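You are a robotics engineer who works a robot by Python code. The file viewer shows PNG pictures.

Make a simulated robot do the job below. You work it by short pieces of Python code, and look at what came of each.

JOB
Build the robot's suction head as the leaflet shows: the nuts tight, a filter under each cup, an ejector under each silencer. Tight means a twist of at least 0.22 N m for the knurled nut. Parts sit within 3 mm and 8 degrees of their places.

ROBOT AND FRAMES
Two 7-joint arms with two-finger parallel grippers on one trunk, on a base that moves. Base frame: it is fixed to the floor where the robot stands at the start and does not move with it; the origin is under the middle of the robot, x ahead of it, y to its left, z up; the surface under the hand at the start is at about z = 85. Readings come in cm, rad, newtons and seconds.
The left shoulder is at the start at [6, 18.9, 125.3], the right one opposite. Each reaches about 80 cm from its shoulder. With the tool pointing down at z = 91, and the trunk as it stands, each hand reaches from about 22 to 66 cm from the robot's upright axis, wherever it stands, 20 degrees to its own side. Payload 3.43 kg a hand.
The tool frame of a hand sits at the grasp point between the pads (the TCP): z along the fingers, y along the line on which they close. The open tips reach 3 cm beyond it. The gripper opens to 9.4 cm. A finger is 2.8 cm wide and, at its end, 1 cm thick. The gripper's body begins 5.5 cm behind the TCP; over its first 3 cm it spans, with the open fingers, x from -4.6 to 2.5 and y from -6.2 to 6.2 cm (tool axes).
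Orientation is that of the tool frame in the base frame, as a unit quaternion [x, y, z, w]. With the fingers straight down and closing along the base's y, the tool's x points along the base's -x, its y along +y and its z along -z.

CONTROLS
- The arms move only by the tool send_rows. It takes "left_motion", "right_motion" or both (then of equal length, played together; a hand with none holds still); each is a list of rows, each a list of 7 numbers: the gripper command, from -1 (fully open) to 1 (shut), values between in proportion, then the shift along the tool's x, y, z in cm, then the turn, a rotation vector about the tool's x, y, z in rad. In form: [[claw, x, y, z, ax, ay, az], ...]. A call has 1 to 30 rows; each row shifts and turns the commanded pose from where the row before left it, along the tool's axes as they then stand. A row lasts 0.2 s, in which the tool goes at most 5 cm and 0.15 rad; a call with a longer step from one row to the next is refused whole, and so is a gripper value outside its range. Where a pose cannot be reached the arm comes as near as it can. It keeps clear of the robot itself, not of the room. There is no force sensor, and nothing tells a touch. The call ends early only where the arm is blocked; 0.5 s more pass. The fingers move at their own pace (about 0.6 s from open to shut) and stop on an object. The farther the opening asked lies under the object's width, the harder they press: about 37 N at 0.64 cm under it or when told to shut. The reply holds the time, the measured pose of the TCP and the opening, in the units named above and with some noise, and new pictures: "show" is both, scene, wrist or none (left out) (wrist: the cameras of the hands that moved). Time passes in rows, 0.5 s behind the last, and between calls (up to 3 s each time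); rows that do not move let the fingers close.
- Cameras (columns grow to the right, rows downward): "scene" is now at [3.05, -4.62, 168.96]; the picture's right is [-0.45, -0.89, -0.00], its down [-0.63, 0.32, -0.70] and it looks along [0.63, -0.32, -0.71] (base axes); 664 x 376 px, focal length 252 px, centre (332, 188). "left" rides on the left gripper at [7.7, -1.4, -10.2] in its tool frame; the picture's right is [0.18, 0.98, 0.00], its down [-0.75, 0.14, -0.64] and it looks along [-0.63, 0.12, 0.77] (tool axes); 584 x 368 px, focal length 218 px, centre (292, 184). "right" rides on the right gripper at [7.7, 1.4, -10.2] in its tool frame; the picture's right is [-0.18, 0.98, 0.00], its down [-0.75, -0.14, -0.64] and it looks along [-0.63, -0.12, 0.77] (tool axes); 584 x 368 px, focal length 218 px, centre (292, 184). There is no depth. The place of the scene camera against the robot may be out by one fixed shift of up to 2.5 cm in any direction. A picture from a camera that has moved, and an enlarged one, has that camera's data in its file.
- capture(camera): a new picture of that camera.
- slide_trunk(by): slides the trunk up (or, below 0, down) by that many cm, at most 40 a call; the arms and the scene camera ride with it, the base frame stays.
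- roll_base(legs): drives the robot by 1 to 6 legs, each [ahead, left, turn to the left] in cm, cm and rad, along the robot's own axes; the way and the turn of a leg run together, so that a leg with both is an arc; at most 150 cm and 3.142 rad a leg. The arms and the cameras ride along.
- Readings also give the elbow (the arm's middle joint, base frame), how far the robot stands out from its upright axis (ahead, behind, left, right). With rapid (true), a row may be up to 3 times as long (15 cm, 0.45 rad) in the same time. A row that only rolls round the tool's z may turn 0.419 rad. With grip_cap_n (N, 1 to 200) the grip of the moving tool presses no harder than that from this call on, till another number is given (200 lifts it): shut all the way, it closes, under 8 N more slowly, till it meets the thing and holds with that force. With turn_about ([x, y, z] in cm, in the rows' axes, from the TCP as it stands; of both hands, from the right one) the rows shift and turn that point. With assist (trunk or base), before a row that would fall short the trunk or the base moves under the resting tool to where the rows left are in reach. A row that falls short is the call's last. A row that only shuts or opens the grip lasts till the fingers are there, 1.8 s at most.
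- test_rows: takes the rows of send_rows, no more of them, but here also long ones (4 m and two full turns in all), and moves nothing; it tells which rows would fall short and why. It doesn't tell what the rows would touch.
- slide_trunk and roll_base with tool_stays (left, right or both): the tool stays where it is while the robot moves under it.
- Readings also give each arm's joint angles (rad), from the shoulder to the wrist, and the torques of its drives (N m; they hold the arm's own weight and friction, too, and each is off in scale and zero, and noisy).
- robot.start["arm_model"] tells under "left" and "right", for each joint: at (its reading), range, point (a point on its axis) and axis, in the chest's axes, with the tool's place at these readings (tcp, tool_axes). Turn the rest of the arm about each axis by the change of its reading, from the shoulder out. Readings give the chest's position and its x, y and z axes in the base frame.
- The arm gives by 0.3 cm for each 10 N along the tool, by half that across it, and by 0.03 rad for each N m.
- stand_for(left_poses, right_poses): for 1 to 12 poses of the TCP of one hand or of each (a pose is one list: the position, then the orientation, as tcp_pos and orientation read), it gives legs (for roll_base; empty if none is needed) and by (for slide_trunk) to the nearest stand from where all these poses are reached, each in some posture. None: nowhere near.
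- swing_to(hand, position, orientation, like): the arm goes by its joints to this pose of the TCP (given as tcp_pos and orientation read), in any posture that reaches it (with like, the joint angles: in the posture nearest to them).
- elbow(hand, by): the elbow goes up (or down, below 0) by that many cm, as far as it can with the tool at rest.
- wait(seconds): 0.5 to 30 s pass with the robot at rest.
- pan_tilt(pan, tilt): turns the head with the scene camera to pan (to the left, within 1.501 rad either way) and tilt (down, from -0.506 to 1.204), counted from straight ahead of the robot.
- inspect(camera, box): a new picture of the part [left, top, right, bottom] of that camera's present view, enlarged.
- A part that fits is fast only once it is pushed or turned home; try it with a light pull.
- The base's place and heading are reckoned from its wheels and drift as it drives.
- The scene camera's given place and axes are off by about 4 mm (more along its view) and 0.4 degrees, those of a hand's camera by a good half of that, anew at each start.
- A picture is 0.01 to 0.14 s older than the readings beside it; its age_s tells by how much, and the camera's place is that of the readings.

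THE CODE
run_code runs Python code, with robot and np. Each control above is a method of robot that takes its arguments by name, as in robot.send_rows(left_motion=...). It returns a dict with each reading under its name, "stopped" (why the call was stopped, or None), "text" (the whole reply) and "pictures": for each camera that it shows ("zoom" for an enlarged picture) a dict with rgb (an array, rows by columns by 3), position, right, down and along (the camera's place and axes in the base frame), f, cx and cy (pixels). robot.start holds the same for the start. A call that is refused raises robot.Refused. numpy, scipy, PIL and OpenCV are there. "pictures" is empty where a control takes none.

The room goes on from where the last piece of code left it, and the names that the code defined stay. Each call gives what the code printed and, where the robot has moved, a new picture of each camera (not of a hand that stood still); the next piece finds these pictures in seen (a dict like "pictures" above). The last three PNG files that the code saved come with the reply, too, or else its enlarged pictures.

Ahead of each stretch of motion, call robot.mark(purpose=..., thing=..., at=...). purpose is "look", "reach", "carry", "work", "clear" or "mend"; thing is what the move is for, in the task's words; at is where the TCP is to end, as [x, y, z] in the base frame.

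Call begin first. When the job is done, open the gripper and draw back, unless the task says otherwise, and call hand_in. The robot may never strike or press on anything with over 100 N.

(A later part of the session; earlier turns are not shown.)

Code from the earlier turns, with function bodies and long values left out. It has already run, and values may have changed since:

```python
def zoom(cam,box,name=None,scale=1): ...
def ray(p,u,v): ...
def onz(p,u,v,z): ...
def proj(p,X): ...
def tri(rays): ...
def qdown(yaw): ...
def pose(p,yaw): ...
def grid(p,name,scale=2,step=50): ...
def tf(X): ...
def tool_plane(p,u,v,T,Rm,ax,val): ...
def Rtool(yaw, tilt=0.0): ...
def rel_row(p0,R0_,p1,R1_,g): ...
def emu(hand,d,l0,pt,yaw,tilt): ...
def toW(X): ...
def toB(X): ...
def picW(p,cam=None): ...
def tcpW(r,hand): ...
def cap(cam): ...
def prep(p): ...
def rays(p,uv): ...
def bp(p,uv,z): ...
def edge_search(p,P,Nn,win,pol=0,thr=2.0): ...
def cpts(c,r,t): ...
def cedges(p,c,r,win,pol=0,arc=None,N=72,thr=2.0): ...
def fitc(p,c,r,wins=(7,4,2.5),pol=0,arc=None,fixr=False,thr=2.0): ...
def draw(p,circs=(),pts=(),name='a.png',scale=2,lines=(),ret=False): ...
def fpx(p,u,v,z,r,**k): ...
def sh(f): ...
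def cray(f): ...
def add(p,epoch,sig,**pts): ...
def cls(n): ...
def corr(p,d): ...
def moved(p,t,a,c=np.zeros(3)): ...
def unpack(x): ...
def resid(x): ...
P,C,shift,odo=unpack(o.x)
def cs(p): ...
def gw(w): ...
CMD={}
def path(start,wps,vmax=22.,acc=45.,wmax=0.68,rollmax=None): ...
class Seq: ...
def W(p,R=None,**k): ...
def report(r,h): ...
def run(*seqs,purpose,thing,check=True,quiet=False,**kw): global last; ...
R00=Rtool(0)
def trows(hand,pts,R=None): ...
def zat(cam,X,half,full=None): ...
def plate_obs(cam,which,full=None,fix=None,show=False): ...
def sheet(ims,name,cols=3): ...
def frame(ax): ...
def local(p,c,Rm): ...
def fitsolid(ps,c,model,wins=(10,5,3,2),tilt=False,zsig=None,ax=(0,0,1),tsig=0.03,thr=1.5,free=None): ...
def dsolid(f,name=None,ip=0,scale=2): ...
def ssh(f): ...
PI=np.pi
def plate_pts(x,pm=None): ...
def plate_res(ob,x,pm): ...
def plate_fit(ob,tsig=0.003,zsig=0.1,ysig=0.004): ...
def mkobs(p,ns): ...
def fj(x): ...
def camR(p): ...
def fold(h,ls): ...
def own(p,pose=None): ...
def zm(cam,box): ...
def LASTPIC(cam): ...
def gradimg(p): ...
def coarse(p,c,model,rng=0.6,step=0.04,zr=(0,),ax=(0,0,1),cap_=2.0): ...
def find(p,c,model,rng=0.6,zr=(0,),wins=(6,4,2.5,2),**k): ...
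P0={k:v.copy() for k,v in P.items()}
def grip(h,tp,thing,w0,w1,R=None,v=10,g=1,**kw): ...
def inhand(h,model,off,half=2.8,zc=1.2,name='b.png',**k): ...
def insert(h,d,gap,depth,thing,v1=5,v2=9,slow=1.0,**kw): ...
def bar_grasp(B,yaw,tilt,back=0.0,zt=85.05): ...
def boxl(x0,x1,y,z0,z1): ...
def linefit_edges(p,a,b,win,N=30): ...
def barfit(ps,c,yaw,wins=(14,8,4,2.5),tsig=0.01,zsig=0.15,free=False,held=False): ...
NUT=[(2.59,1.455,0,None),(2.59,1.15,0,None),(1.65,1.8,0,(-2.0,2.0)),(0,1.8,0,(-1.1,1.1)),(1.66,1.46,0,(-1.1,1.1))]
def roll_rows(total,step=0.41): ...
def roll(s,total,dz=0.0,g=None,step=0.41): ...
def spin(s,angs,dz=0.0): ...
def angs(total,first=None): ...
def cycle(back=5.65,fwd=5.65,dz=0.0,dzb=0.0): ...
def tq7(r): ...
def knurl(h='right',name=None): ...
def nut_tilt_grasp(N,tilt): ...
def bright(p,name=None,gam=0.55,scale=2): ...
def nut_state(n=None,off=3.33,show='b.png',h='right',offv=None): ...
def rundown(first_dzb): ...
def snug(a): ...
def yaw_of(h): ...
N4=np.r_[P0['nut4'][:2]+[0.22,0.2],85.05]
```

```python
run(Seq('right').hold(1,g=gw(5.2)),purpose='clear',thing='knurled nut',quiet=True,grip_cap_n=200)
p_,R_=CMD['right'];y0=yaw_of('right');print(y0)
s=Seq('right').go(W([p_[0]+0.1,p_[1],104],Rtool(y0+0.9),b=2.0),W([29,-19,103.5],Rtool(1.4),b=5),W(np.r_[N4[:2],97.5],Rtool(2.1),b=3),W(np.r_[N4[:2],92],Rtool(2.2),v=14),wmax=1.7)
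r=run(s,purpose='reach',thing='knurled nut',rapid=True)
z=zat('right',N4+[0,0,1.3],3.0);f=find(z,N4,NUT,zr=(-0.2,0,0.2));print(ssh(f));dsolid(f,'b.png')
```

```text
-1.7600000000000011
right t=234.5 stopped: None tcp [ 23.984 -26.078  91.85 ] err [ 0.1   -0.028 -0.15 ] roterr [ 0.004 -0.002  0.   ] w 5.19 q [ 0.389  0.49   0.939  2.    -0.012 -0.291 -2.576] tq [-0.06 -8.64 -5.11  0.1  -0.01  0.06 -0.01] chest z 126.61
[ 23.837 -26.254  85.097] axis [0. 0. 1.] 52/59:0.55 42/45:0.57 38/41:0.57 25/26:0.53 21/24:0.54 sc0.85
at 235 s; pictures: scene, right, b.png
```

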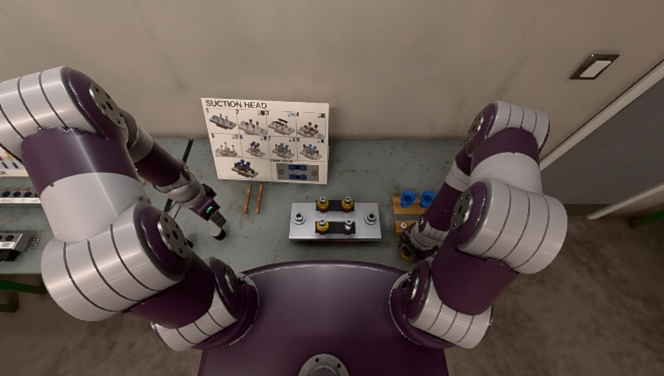

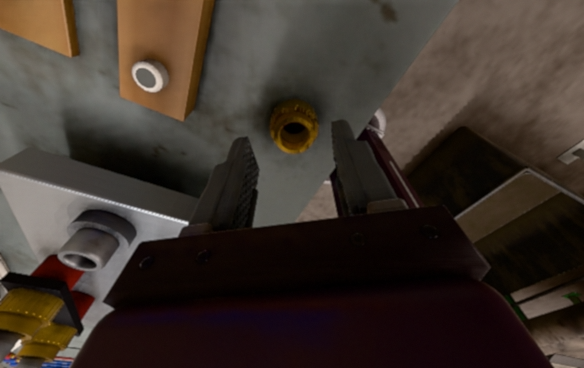

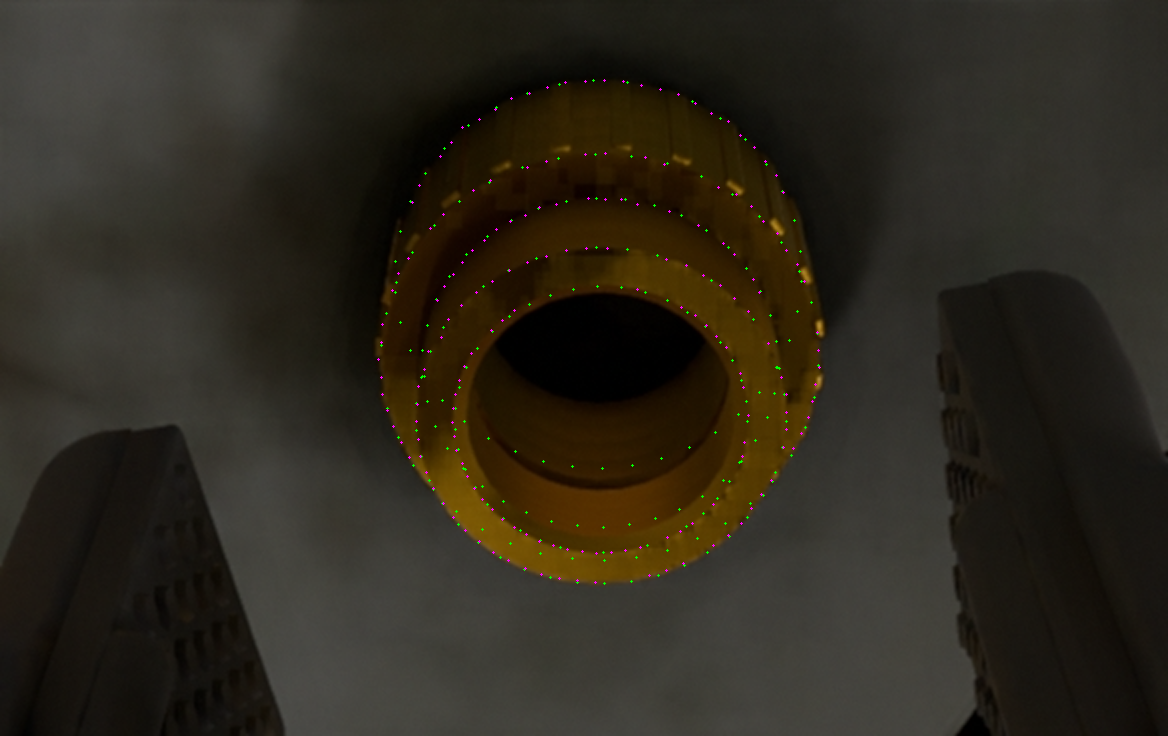

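```python
grip('right',[f['c'][0],f['c'][1]+0.02,88.47],'knurled nut',3.2,3.9,grip_cap_n=18)
p_,R_=CMD['right']
s=Seq('right').go(W([p_[0]+0.3,p_[1],99],Rtool(2.45),b=5),W([28,-17,104],Rtool(3.0),b=4),W(np.r_[P['stFR'][:2],103.1],Rtool(3.31)))
r=run(s,purpose='carry',thing='knurled nut')
ob=plate_obs('right',['stBL','stFL','stBR','poL','poR'],show='a.png');pts,x=plate_fit(ob)
f=inhand('right',NUT,[0,0,3.36],half=3.0,tilt=True,tsig=0.01);print(pts['stFR']-f['c'])
```

```text
right t=236.8 stopped: None tcp [ 23.941 -26.181  88.1  ] err [ 0.104  0.053 -0.37 ] roterr [0.002 0.002 0.   ] w 3.52 q [ 0.394  0.597  0.969  1.901 -0.007 -0.321 -2.588] tq [-0.42 -8.45 -5.04 -0.04  0.07  0.05  0.  ] chest z 125.84
right t=239.7 stopped: None tcp [ 30.696  -6.595 103.01 ] err [ 0.084  0.128 -0.09 ] roterr [0.001 0.003 0.001] w 3.51 q [-0.457  0.215  0.607  2.072  0.005  0.246 -2.859] tq [ 0.41 -9.17 -7.3  -2.66  0.08 -0.08  0.01] chest z 125.08
stBL 30 [38.333  1.152 98.29 ] r=0.608 rms=0.10 n=38 | [38.319  1.143 98.29 ] r=0.792 rms=0.17 n=28
stFL 40 [30.704  1.177 98.29 ] r=0.604 rms=0.15 n=72 | [30.703  1.176 98.29 ] r=0.805 rms=0.16 n=72
stBR 18 [38.303 -6.875 98.29 ] r=0.609 rms=0.09 n=34 | [38.304 -6.875 98.29 ] r=0.808 rms=0.13 n=35
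poL 40 [34.548  8.976 93.89 ] r=0.970 rms=0.12 n=72 | [34.548  8.971 93.89 ] r=1.253 rms=0.12 n=72
poR 40 [ 34.467 -14.692  93.89 ] r=0.973 rms=0.10 n=72 | [ 34.468 -14.689  93.89 ] r=1.254 rms=0.13 n=72
plate [34.513 -2.862 98.344] [-3.383 -0.633 -1.158] mrad rms 0.50
held [30.621 -6.72  99.845] axis [ 0.005 -0.003  1.   ] 57/58:0.44 58/59:0.32 27/33:0.56 26/26:0.71 25/26:0.38 sc0.91 tool [ 0.009 -0.001  3.255]
[ 0.079 -0.129 -1.502]
at 240 s; pictures: scene, right, a.png, b.png
```

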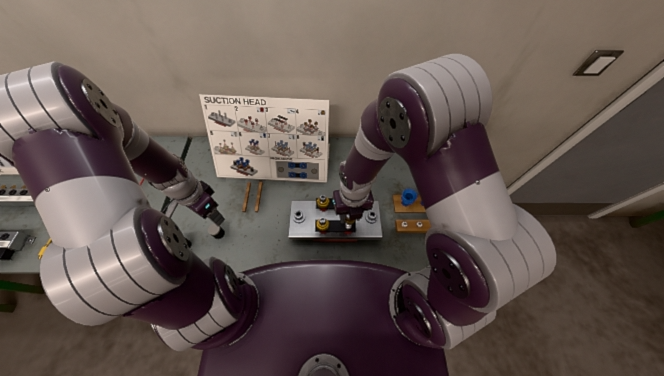

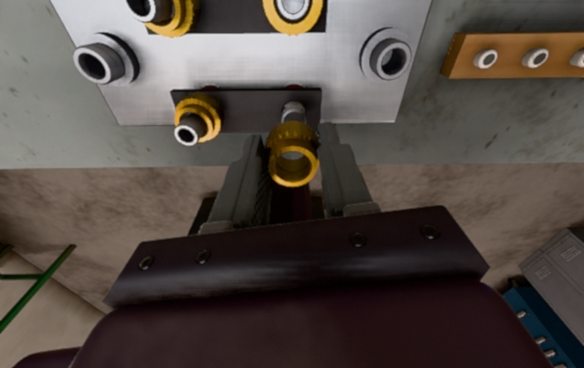

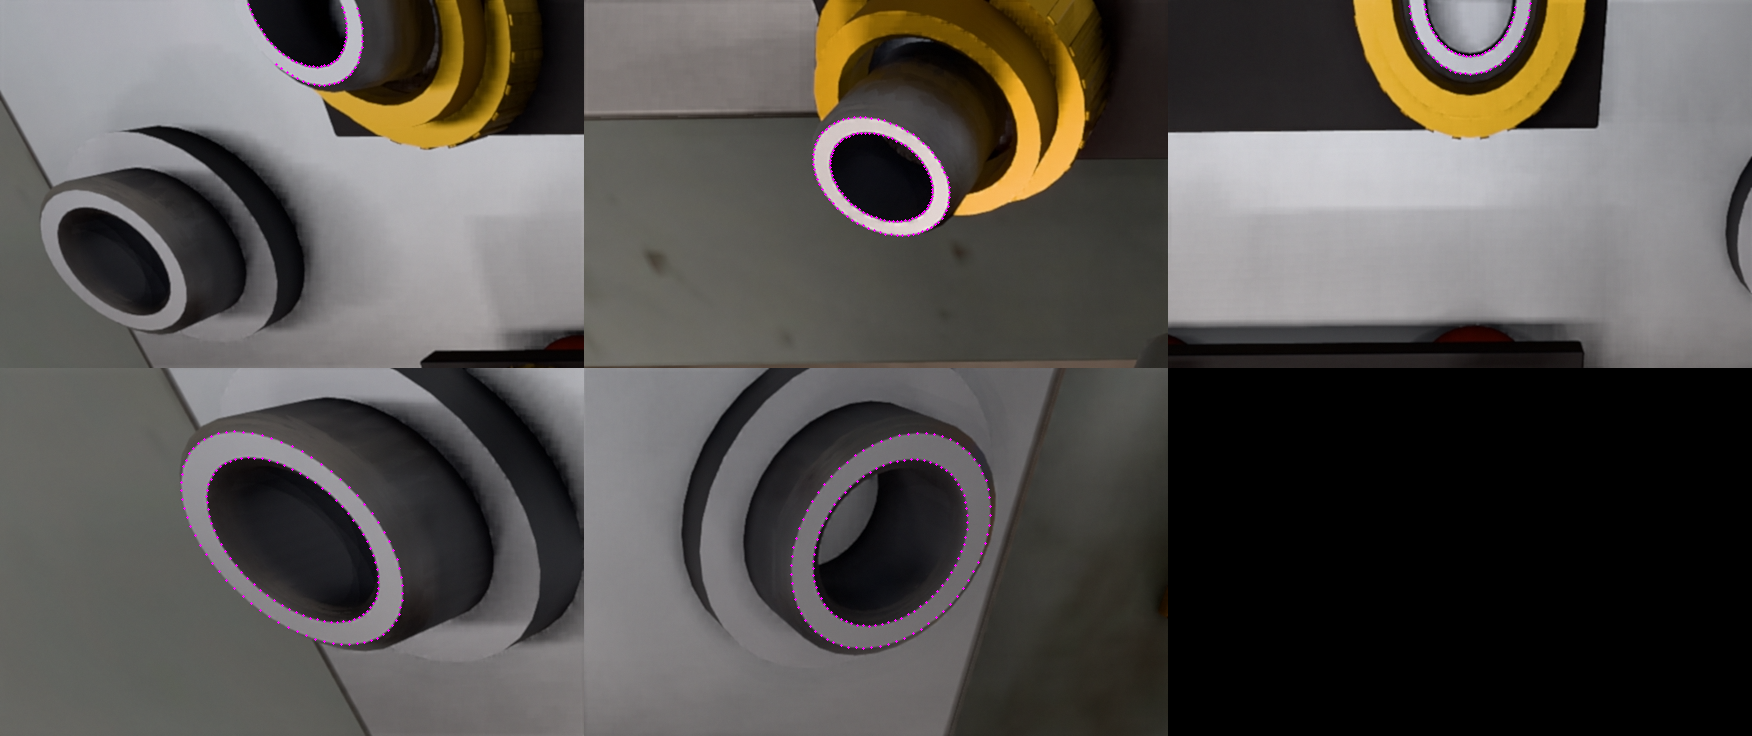

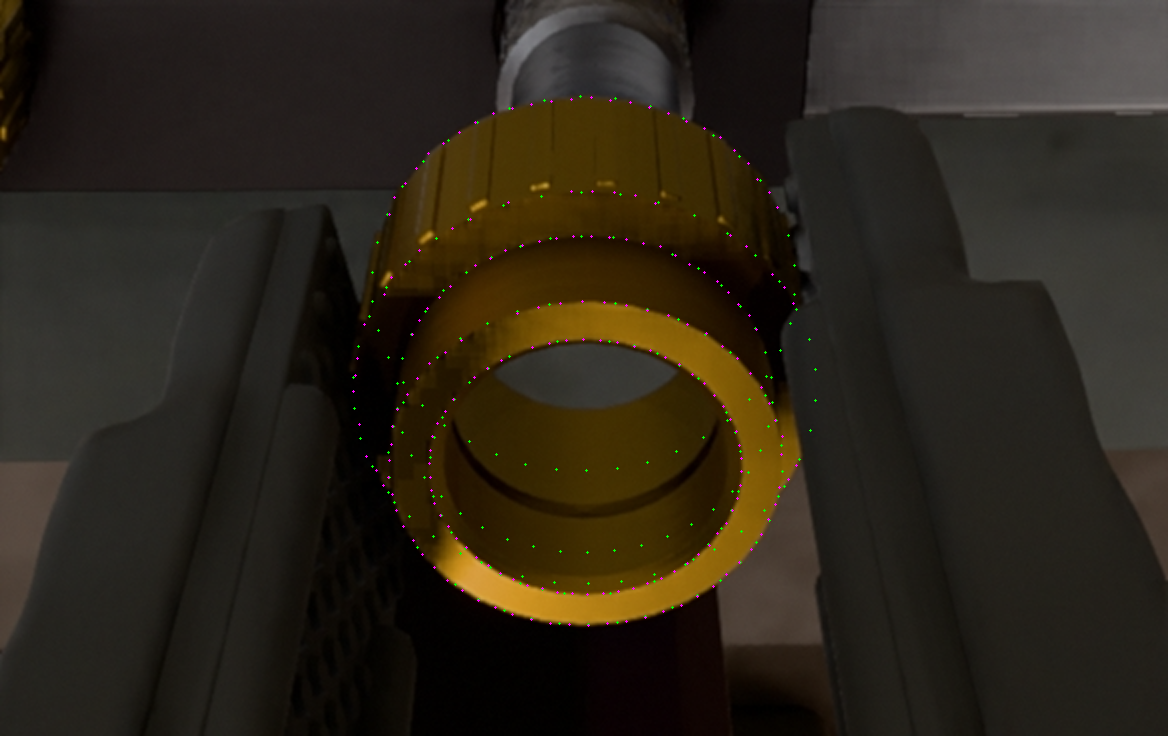

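```python
d=pts['stFR']-f['c']
r=insert('right',d*[0.3,0.7,1],1.5,5.42,'knurled nut',v1=4,v2=4)
f,g=nut_state()
assert 3.5<f['below']<3.9
r=run(spin(Seq('right'),angs(5.65),0.08),purpose='work',thing='knurled nut');f,g=nut_state()
```

```text
right t=241.7 stopped: None tcp [30.641 -6.669 97.86 ] err [0.005 0.144 0.18 ] roterr [-0.002  0.004 -0.001] w 3.5 q [-0.452  0.363  0.689  1.983  0.007  0.106 -2.864] tq [-0.12 -7.87 -5.98 -1.69  0.07 -0.21 -0.02] chest z 125.15
nut [30.627 -6.825 94.437] tool [-0.01   0.01   3.243] 54/55:0.53 22/26:0.57 25/26:0.47 26/26:0.37 sc0.89 | stem [30.655 -6.83  98.139] 60/60:0.26 55/58:0.56 sc1.00 | below top 3.702 / by axis 3.667
right t=245.0 stopped: None tcp [30.636 -6.633 97.56 ] err [ 0.001  0.18  -0.04 ] roterr [0.001 0.001 0.   ] w 3.38 q [-0.452  0.421  0.571  2.065  0.026  0.084  2.766] tq [ 0.42 -8.38 -5.75 -1.89  0.1  -0.28 -0.01] chest z 124.45
nut [30.616 -6.845 94.464] tool [-0.037  0.009  3.136] 50/54:0.46 21/23:0.64 26/26:0.46 25/25:0.39 sc0.82 | stem [30.659 -6.811 98.332] 60/60:0.21 60/60:0.39 sc0.97 | below top 3.868 / by axis 3.801
at 245 s; pictures: scene, right, b.png
```

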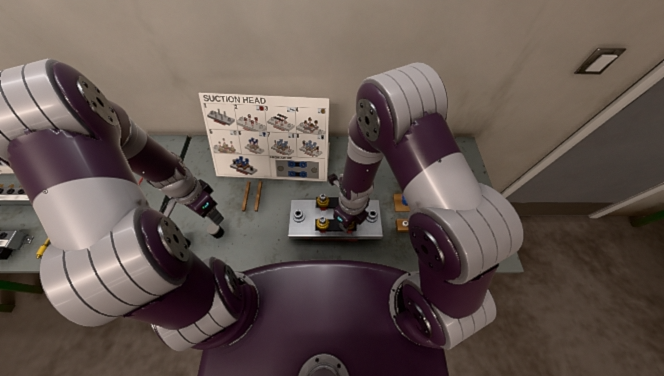

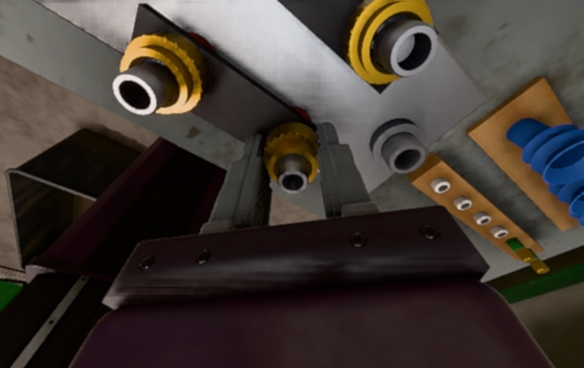

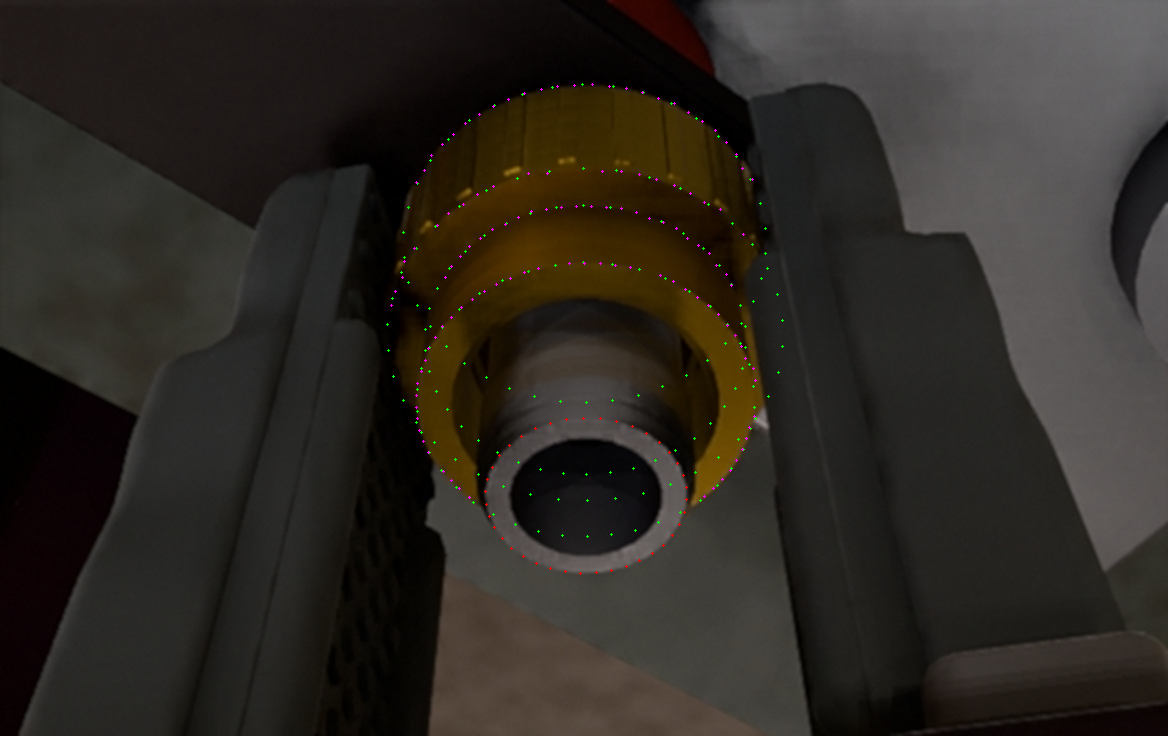

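```python
for i in range(3):
    r=cycle(dzb=-0.3 if i==0 else 0.0,dz=0.135);f,g=nut_state(off=3.35)
    if abs(tq7(r))>0.2: print('torque early');break
else:
    r=cycle(fwd=5.25,dzb=-0.04,dz=0.11);f,g=nut_state(off=3.35)
```

```text
right t=252.8 stopped: None tcp [30.636 -6.633 97.53 ] err [ 0.001  0.18  -0.235] roterr [-0.001  0.001 -0.002] w 3.38 q [-0.456  0.494  0.389  2.187  0.003  0.072  2.793] tq [  0.5  -10.33  -6.74  -1.93   0.16  -0.19  -0.1 ] chest z 123.36
nut [30.63  -6.838 94.544] tool [-0.022  0.013  3.221] 48/52:0.53 20/23:0.52 25/26:0.38 21/26:0.42 sc0.80 | stem [30.649 -6.822 98.507] 60/60:0.19 57/58:0.40 sc0.99 | below top 3.963 / by axis 3.933
right t=260.6 stopped: None tcp [30.642 -6.562 97.4  ] err [ 0.006  0.25  -0.23 ] roterr [ 0.008 -0.006  0.   ] w 3.38 q [-0.452  0.792 -0.173  2.506  0.648  0.01   2.143] tq [  0.2  -11.12  -5.77  -2.09  -0.14  -0.21   0.02] chest z 122.8
nut [30.57  -6.889 94.359] tool [-0.101  0.006  3.271] 43/48:0.48 19/22:0.61 25/26:0.65 23/25:0.41 sc0.84 | stem [30.644 -6.824 98.542] 60/60:0.16 60/60:0.37 sc0.99 | below top 4.183 / by axis 4.067
right t=268.4 stopped: None tcp [30.778 -6.736 97.13 ] err [ 0.142  0.077 -0.365] roterr [-0.004 -0.001 -0.004] w 3.38 q [-0.459  0.806 -0.19   2.51  -0.206  0.017  3.007] tq [ -0.12 -11.81  -6.8   -1.95   0.11  -0.57   0.05] chest z 122.67
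nut [30.634 -6.839 94.403] tool [-0.02   0.017  3.092] 49/52:0.48 19/22:0.49 23/26:0.40 22/23:0.42 sc0.83 | stem [30.666 -6.822 98.652] 60/60:0.18 58/60:0.41 sc1.00 | below top 4.249 / by axis 4.208
right t=276.5 stopped: None tcp [30.755 -6.755 97.11 ] err [ 0.119  0.057 -0.315] roterr [-0.005  0.003 -0.009] w 3.38 q [-0.456  0.803 -0.147  2.482 -0.188  0.007  2.594] tq [  0.05 -13.37  -7.46  -3.44  -0.19  -0.98  -0.13] chest z 123.16
nut [30.631 -6.824 94.223] tool [-0.012 -0.     3.202] 40/44:0.50 19/20:0.60 24/26:0.55 20/22:0.44 sc0.82 | stem [30.671 -6.764 98.627] 60/60:0.29 54/57:0.53 sc0.96 | below top 4.404 / by axis 4.321
at 277 s; pictures: scene, right, b.png
```

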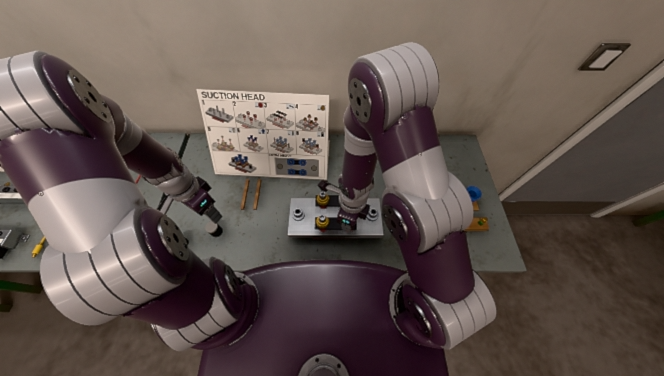

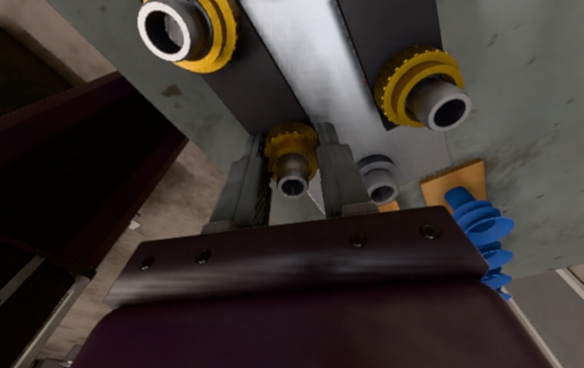

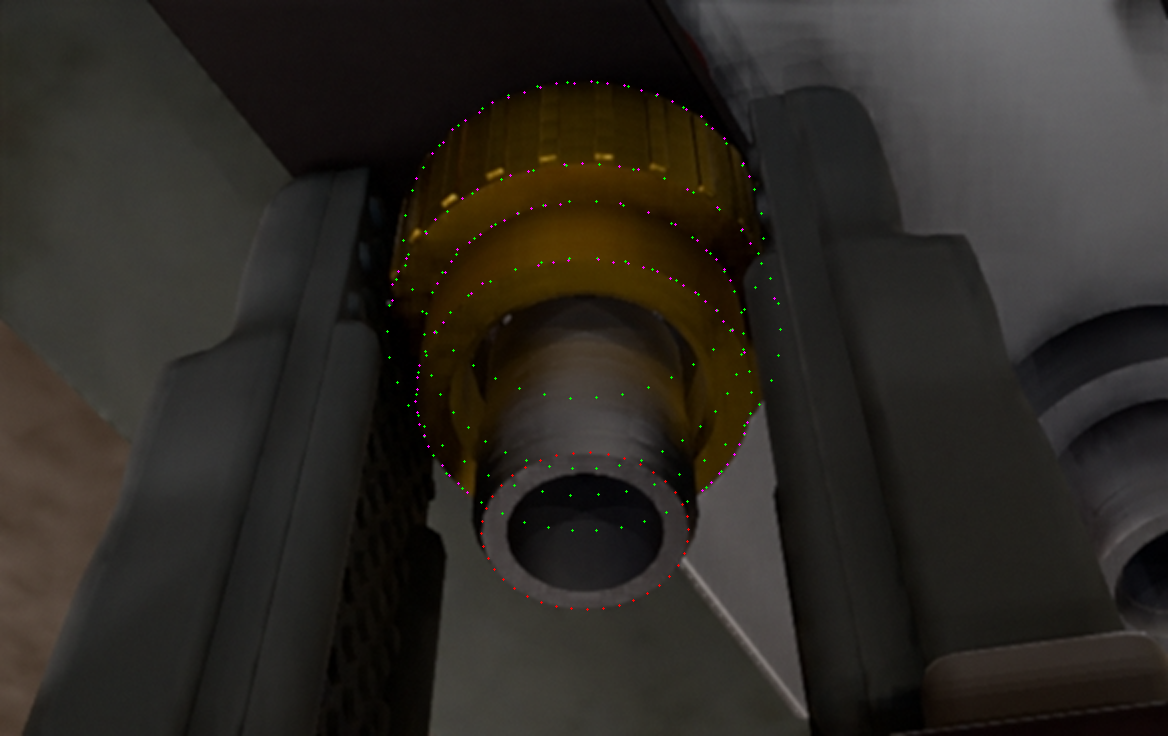

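```python
r=snug(0.09)
```

```text
right t=277.6 stopped: None tcp [30.757 -6.727 97.11 ] err [ 0.121  0.086 -0.315] roterr [ 0.    -0.003  0.021] w 3.36 q [-0.454  0.801 -0.141  2.485 -0.152 -0.005  2.613] tq [  0.28 -10.6   -4.32  -0.76   0.67   0.29   0.81] chest z 123.18
at 278 s; pictures: scene, right, a.png
```

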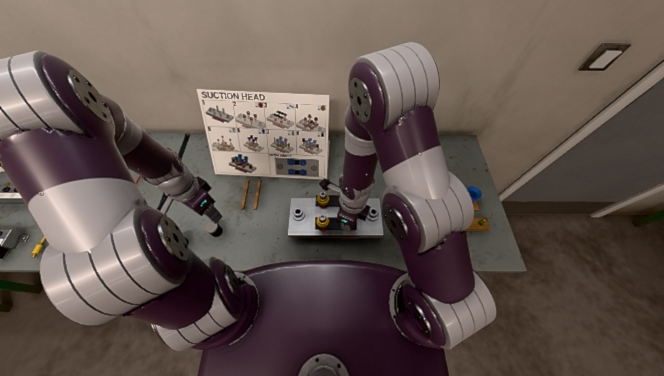

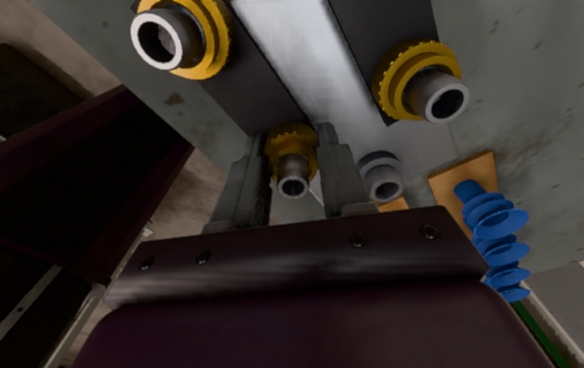

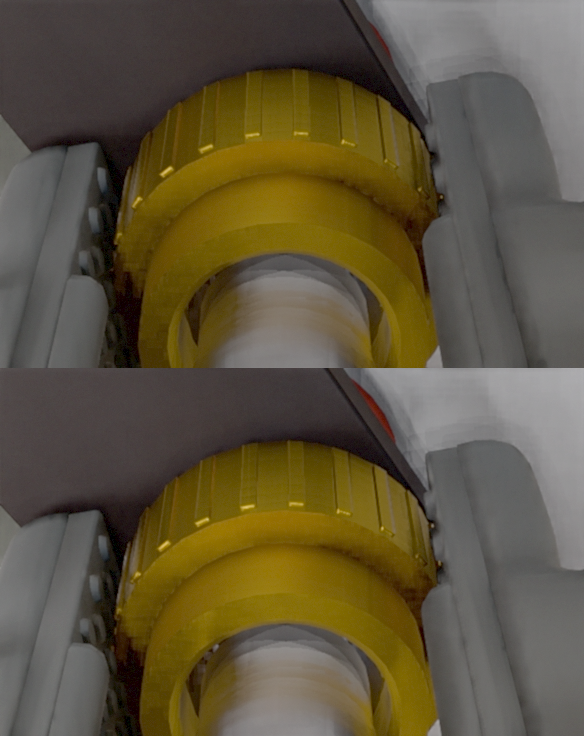

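```python
run(Seq('right').hold(1,g=gw(5.0)),purpose='clear',thing='knurled nut',quiet=True,grip_cap_n=200)
p_,R_=CMD['right'];y0=yaw_of('right');print(y0)
FP=[P0['f%d'%i]+[0.22,0.17,0] for i in (1,2,3,4)]
s=Seq('right').go(W([p_[0]+0.1,p_[1],103.5],Rtool(y0+0.6),b=2.0),W([33.2,-22,102.5],Rtool(-0.3),b=4,g=gw(3.2)),W(np.r_[FP[0][:2],97],R00,b=3),W(np.r_[FP[0][:2],94],v=14),wmax=1.5)
r=run(s,purpose='reach',thing='filter',rapid=True)
z=zat('right',FP[0]-[0,0,0.5],1.6);grid(z,'a.png')
FIL=[(1.05,0.52,0,None),(1.0,0.83,0,(PI-1.7,PI+1.7)),(0,0.85,0,(-1.2,1.2))]
f=find(z,FP[0]-[0,0,1.05],FIL[:1],zsig=0.03);print(ssh(f))
f=fitsolid(z,f['c'],FIL,wins=(8,5,3,2),zsig=0.02,free=[(0,1),(1,0),(1,1),(2,0),(2,1)]);print(ssh(f),np.array([m[:2] for m in f['model']]));dsolid(f,'b.png')
```

```text
-2.0300000000000025
right t=281.7 stopped: None tcp [ 33.47  -26.007  93.66 ] err [ 0.135  0.098 -0.34 ] roterr [ 0.003 -0.001 -0.003] w 3.18 q [ 0.26   0.876 -0.04   2.361 -0.031 -0.058 -0.227] tq [  0.29 -11.43  -5.58  -0.75   0.01   0.08   0.07] chest z 123.14
[ 33.254 -26.302  87.416] axis [ 0. -0.  1.] 28/33:0.55 sc1.00
[ 33.288 -26.309  87.416] axis [-0.  0.  1.] 60/60:0.27 40/40:0.23 28/28:0.34 [[1.05  0.547]
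 [0.891 0.826]
 [0.009 0.828]]
at 282 s; pictures: scene, right, a.png, b.png
```

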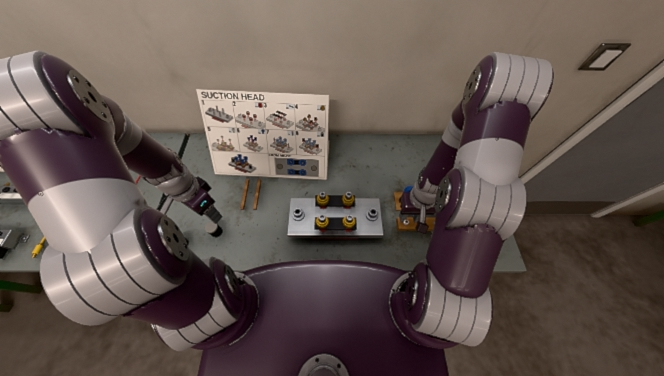

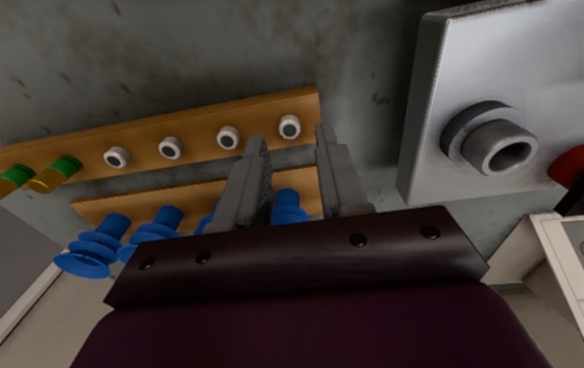

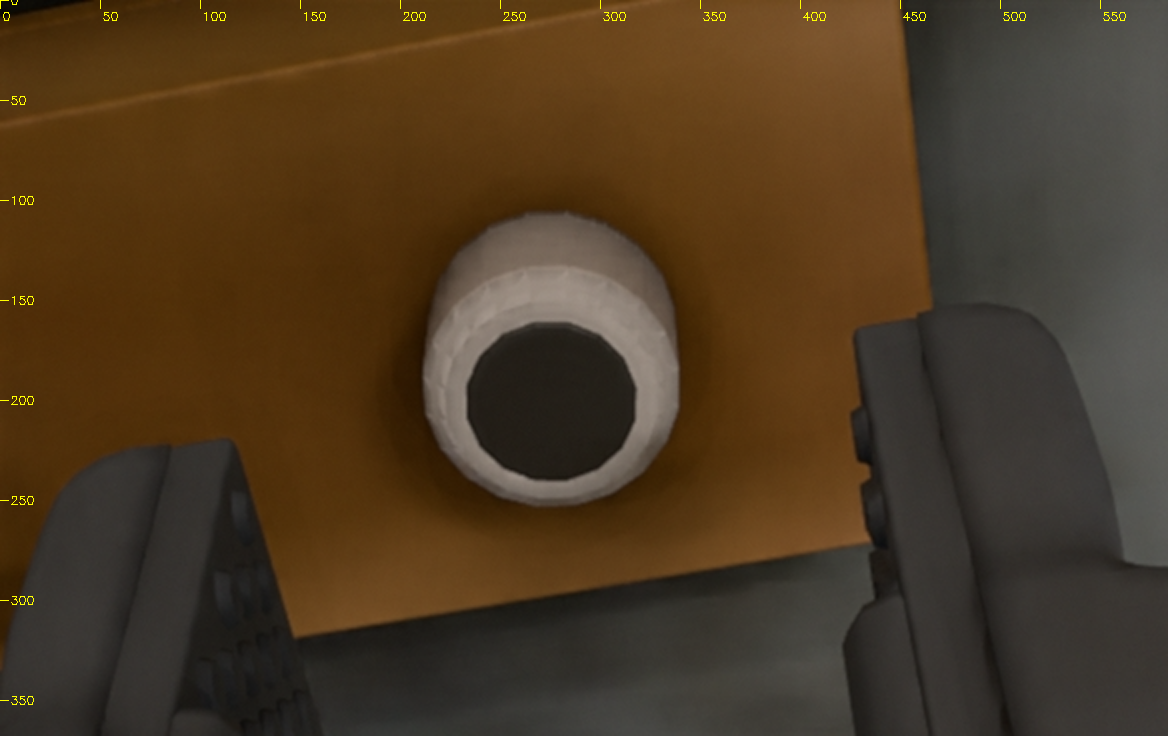

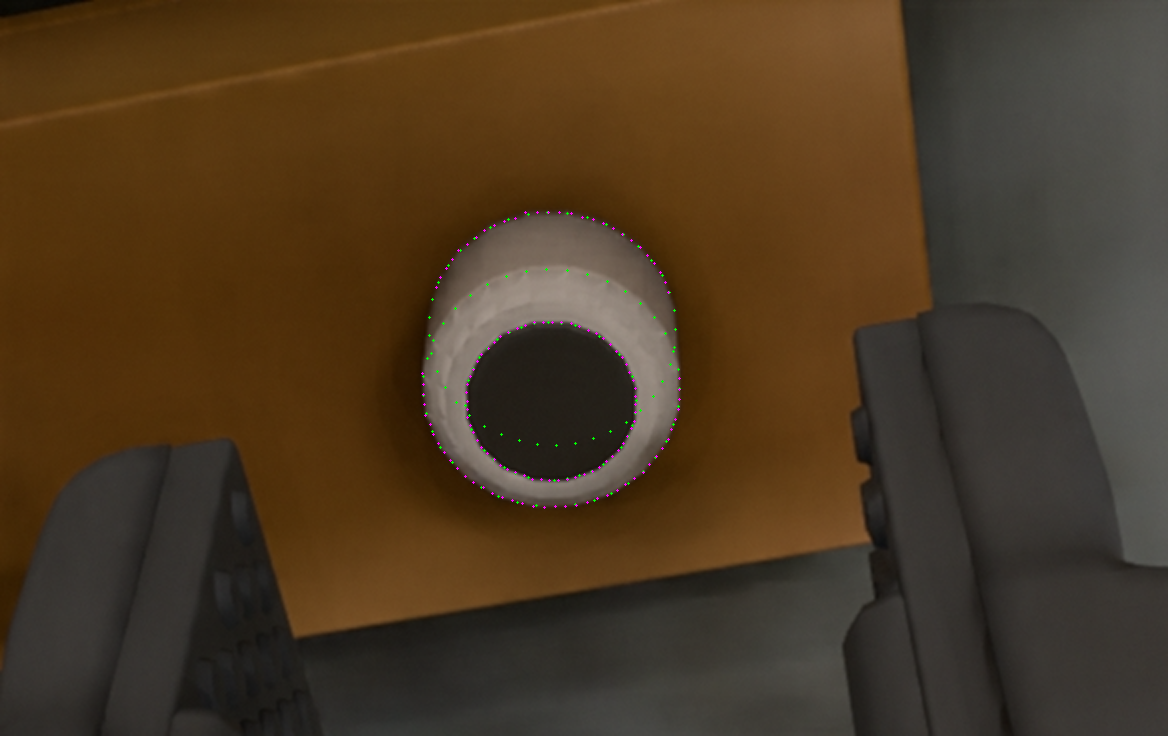

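```python
def discs(cam,Xs,r=0.53):
    out=[]
    for X in Xs:
        zz=zat(cam,X-[0,0,0.3],1.5);c1,sc=coarse(zz,X,[(0,r,0,None)],rng=0.6,step=0.03)
        ff=fitc(zz,c1,r,pol=1,wins=(4,3,2));out.append(ff);print(sh(ff))
    return out
ds=discs('right',FP);cs_=np.array([d_['c'] for d_ in ds]);sp=np.linalg.norm(cs_[3]-cs_[0])/3;o_=ds[0]['p']['position']
k=5.0/sp;FC=o_+(cs_-o_)*k;print(sp,FC,[d_['r']*k for d_ in ds])
ob=plate_obs('right',['poR'])
```

```text
[ 33.297 -26.311  88.445] r=0.547 rms=0.30 n=72
[ 33.296 -31.38   88.445] r=0.547 rms=0.25 n=72
[ 33.295 -36.451  88.445] r=0.549 rms=0.27 n=72
[ 33.295 -41.527  88.445] r=0.551 rms=0.29 n=72
5.072038973736684 [[ 33.191 -26.289  88.665]
 [ 33.19  -31.286  88.665]
 [ 33.189 -36.285  88.665]
 [ 33.189 -41.289  88.665]] [np.float64(0.5395099698812331), np.float64(0.5392463852325061), np.float64(0.5415745665115297), np.float64(0.5435717436488801)]
poR 35 [ 34.459 -14.293  93.89 ] r=0.996 rms=0.28 n=60 | [ 34.453 -14.298  93.89 ] r=1.283 rms=0.18 n=65
at 282 s; pictures: 536_zoom.png, 537_zoom.png, 538_zoom.png
```

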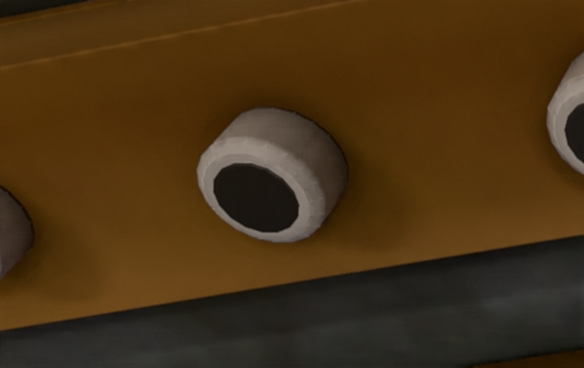

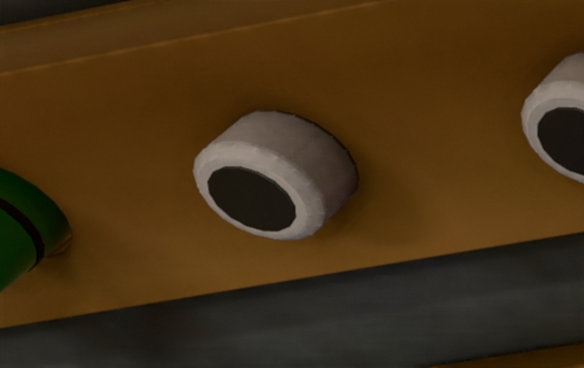

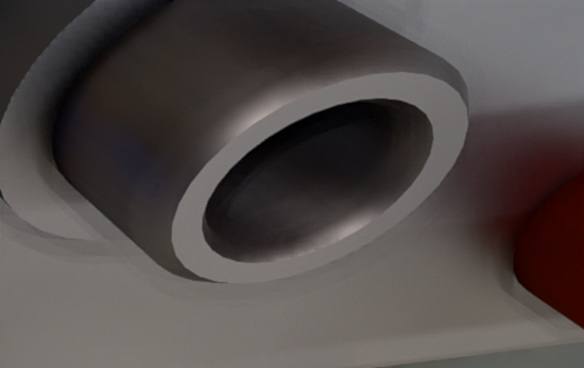

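```python
FIL=[(1.035,0.54,0,None),(0.88,0.815,0,(PI-1.0,PI+1.0)),(0.88,0.815,0,(-1.2,1.2)),(0,0.816,0,(-1.2,1.2))]
grip('right',[FC[0][0],FC[0][1],90.83],'filter',1.3,1.9,grip_cap_n=20,v=8)
def carry_small(tgt,zh,lift=3.0,mid=None,R=None):
    p_,R_=CMD['right'];tg=np.r_[tgt[:2],zh]
    u=(tg-p_)[:2];u/=np.linalg.norm(u)
    return Seq('right').go(W(p_+[0,0,lift+3],b=3,v=12),W(np.r_[p_[:2]+u*7,zh+1.8],R,b=6),W(tg+[0,0,1.8],R,b=1.5),W(tg,v=8))
r=run(carry_small(P['stBL'],104.4),purpose='carry',thing='filter')
ob=plate_obs('right',['stBR','stFL','stFR','poL','poR'],show='a.png');pts,x=plate_fit(ob,zsig=0.3)
f=inhand('right',FIL,[0,0,3.2],half=2.0,zc=0.0,rng=0.3,zr=(-0.2,0,0.2),zsig=0.1);print(pts['stBL']-f['c'])
```

```text
right t=283.8 stopped: None tcp [ 33.33  -26.167  90.49 ] err [ 0.14   0.122 -0.34 ] roterr [ 0.001  0.003 -0.003] w 1.52 q [ 0.265  0.991  0.     2.286 -0.007 -0.134 -0.258] tq [  0.36 -11.51  -5.53  -0.57   0.06   0.02  -0.05] chest z 123.89
right t=287.4 stopped: None tcp [ 38.198   1.185 104.1  ] err [-0.03  -0.078 -0.3  ] roterr [ 0.001  0.003 -0.003] w 1.52 q [-0.557  0.747 -0.143  2.073  0.005  0.466  0.553] tq [  0.63 -12.26  -7.33  -3.3    0.     0.05   0.04] chest z 124.52
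stBR 40 [38.272 -6.958 98.29 ] r=0.614 rms=0.14 n=72 | [38.267 -6.955 98.29 ] r=0.807 rms=0.20 n=57
stFL 21 [30.581  1.157 98.29 ] r=0.617 rms=0.15 n=41 | [30.583  1.153 98.29 ] r=0.812 rms=0.16 n=41
stFR 40 [30.576 -6.939 98.29 ] r=0.618 rms=0.15 n=72 | [30.575 -6.936 98.29 ] r=0.806 rms=0.21 n=60
poL 40 [34.438  9.02  93.89 ] r=0.975 rms=0.08 n=72 | [34.436  9.016 93.89 ] r=1.264 rms=0.12 n=72
poR 36 [ 34.393 -14.78   93.89 ] r=0.951 rms=0.44 n=59 | [ 34.391 -14.783  93.89 ] r=1.282 rms=0.39 n=47
plate [34.385 -2.839 98.474] [-1.702  0.32  -0.193] mrad rms 0.62
held [ 38.468   1.218 100.892] axis [-0.  0.  1.] 33/41:0.63 16/20:0.62 19/26:0.48 24/24:0.71 sc0.80 tool [-0.24  -0.044  3.508]
[-0.276 -0.063 -2.416]
at 287 s; pictures: scene, right, a.png, b.png
```

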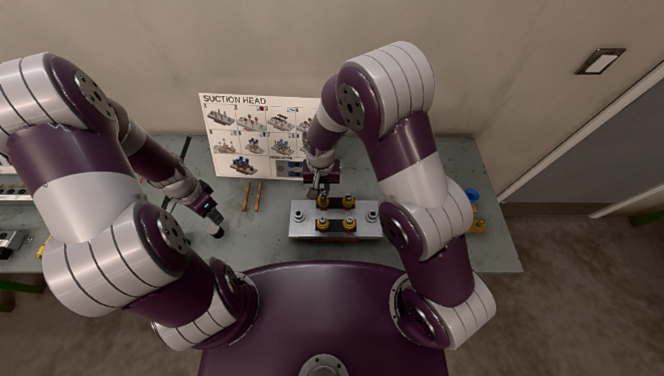

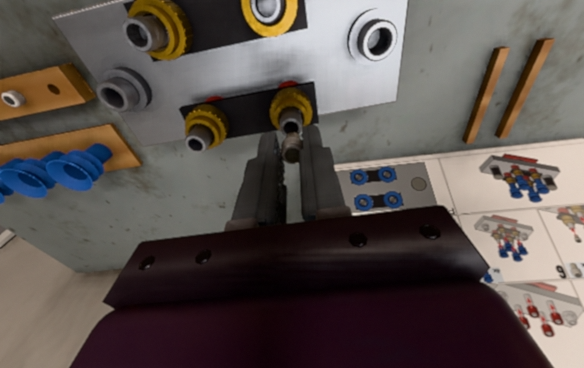

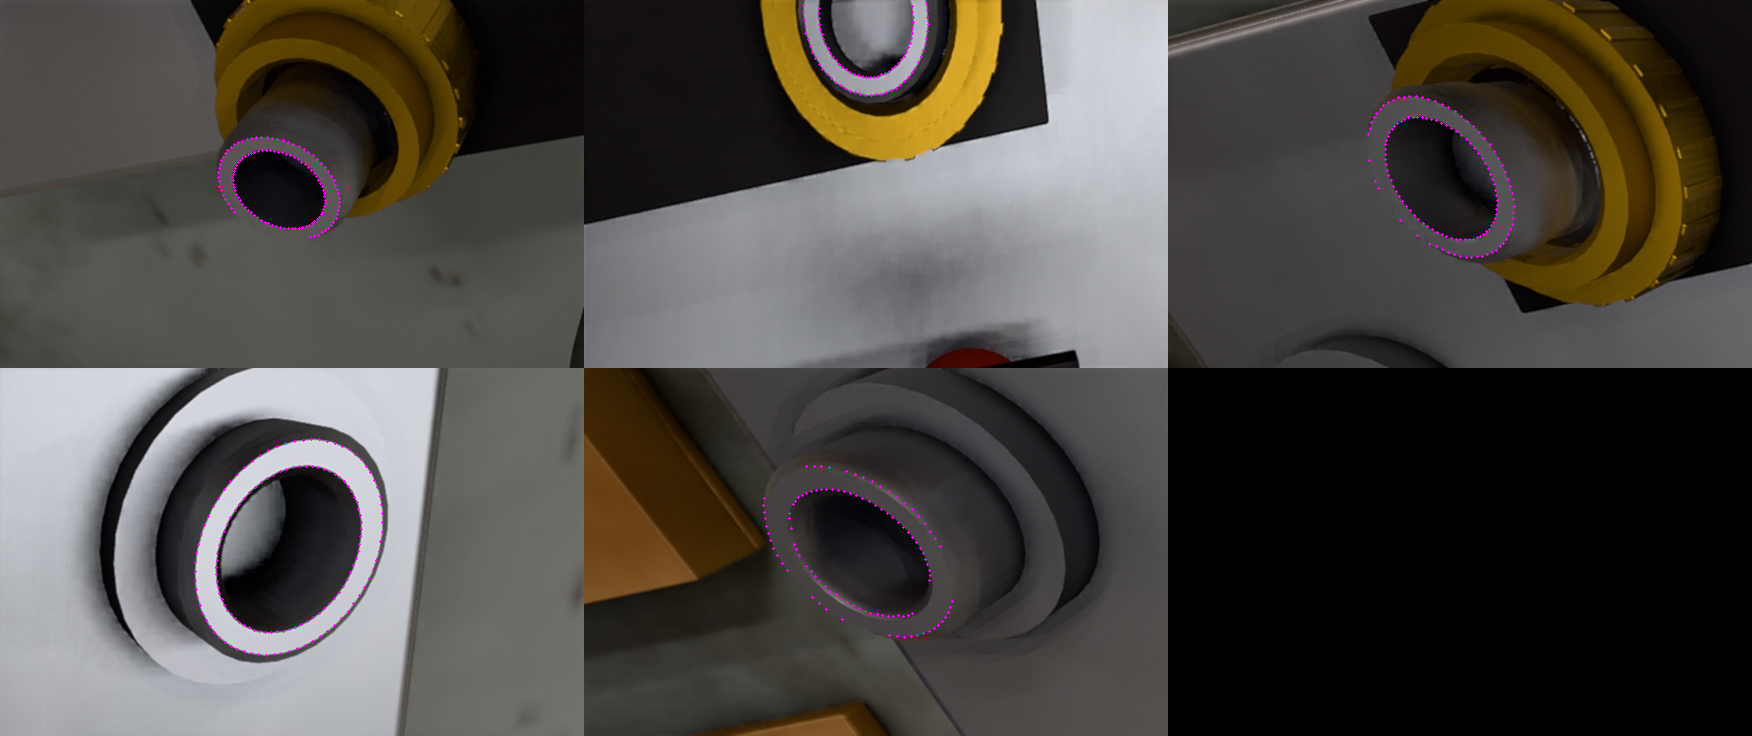

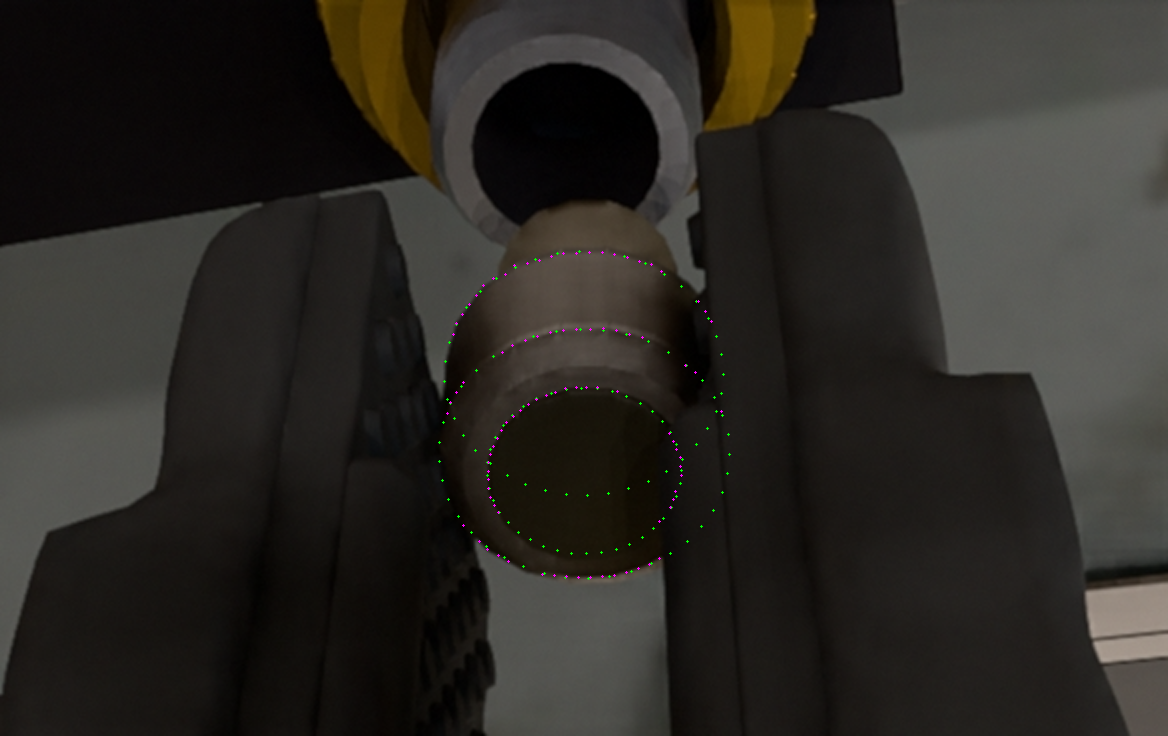

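```python
fl=LASTPIC('left');print(proj(fl,[[38.2,1.2,98.3],[38.2,1.2,100.5],[30.6,1.2,98.3]]))
zl=zat('left',np.array([38.2,1.2,99.5]),2.5);bright(zl,'a.png')
zh=zat('right',CMD['right'][0]+[0,0,-3.5],1.4);bright(zh,'b.png')
```

```text
[[ 81.618 264.112]
 [ 68.149 280.885]
 [ 15.491 229.228]]
at 287 s; pictures: a.png, b.png
```

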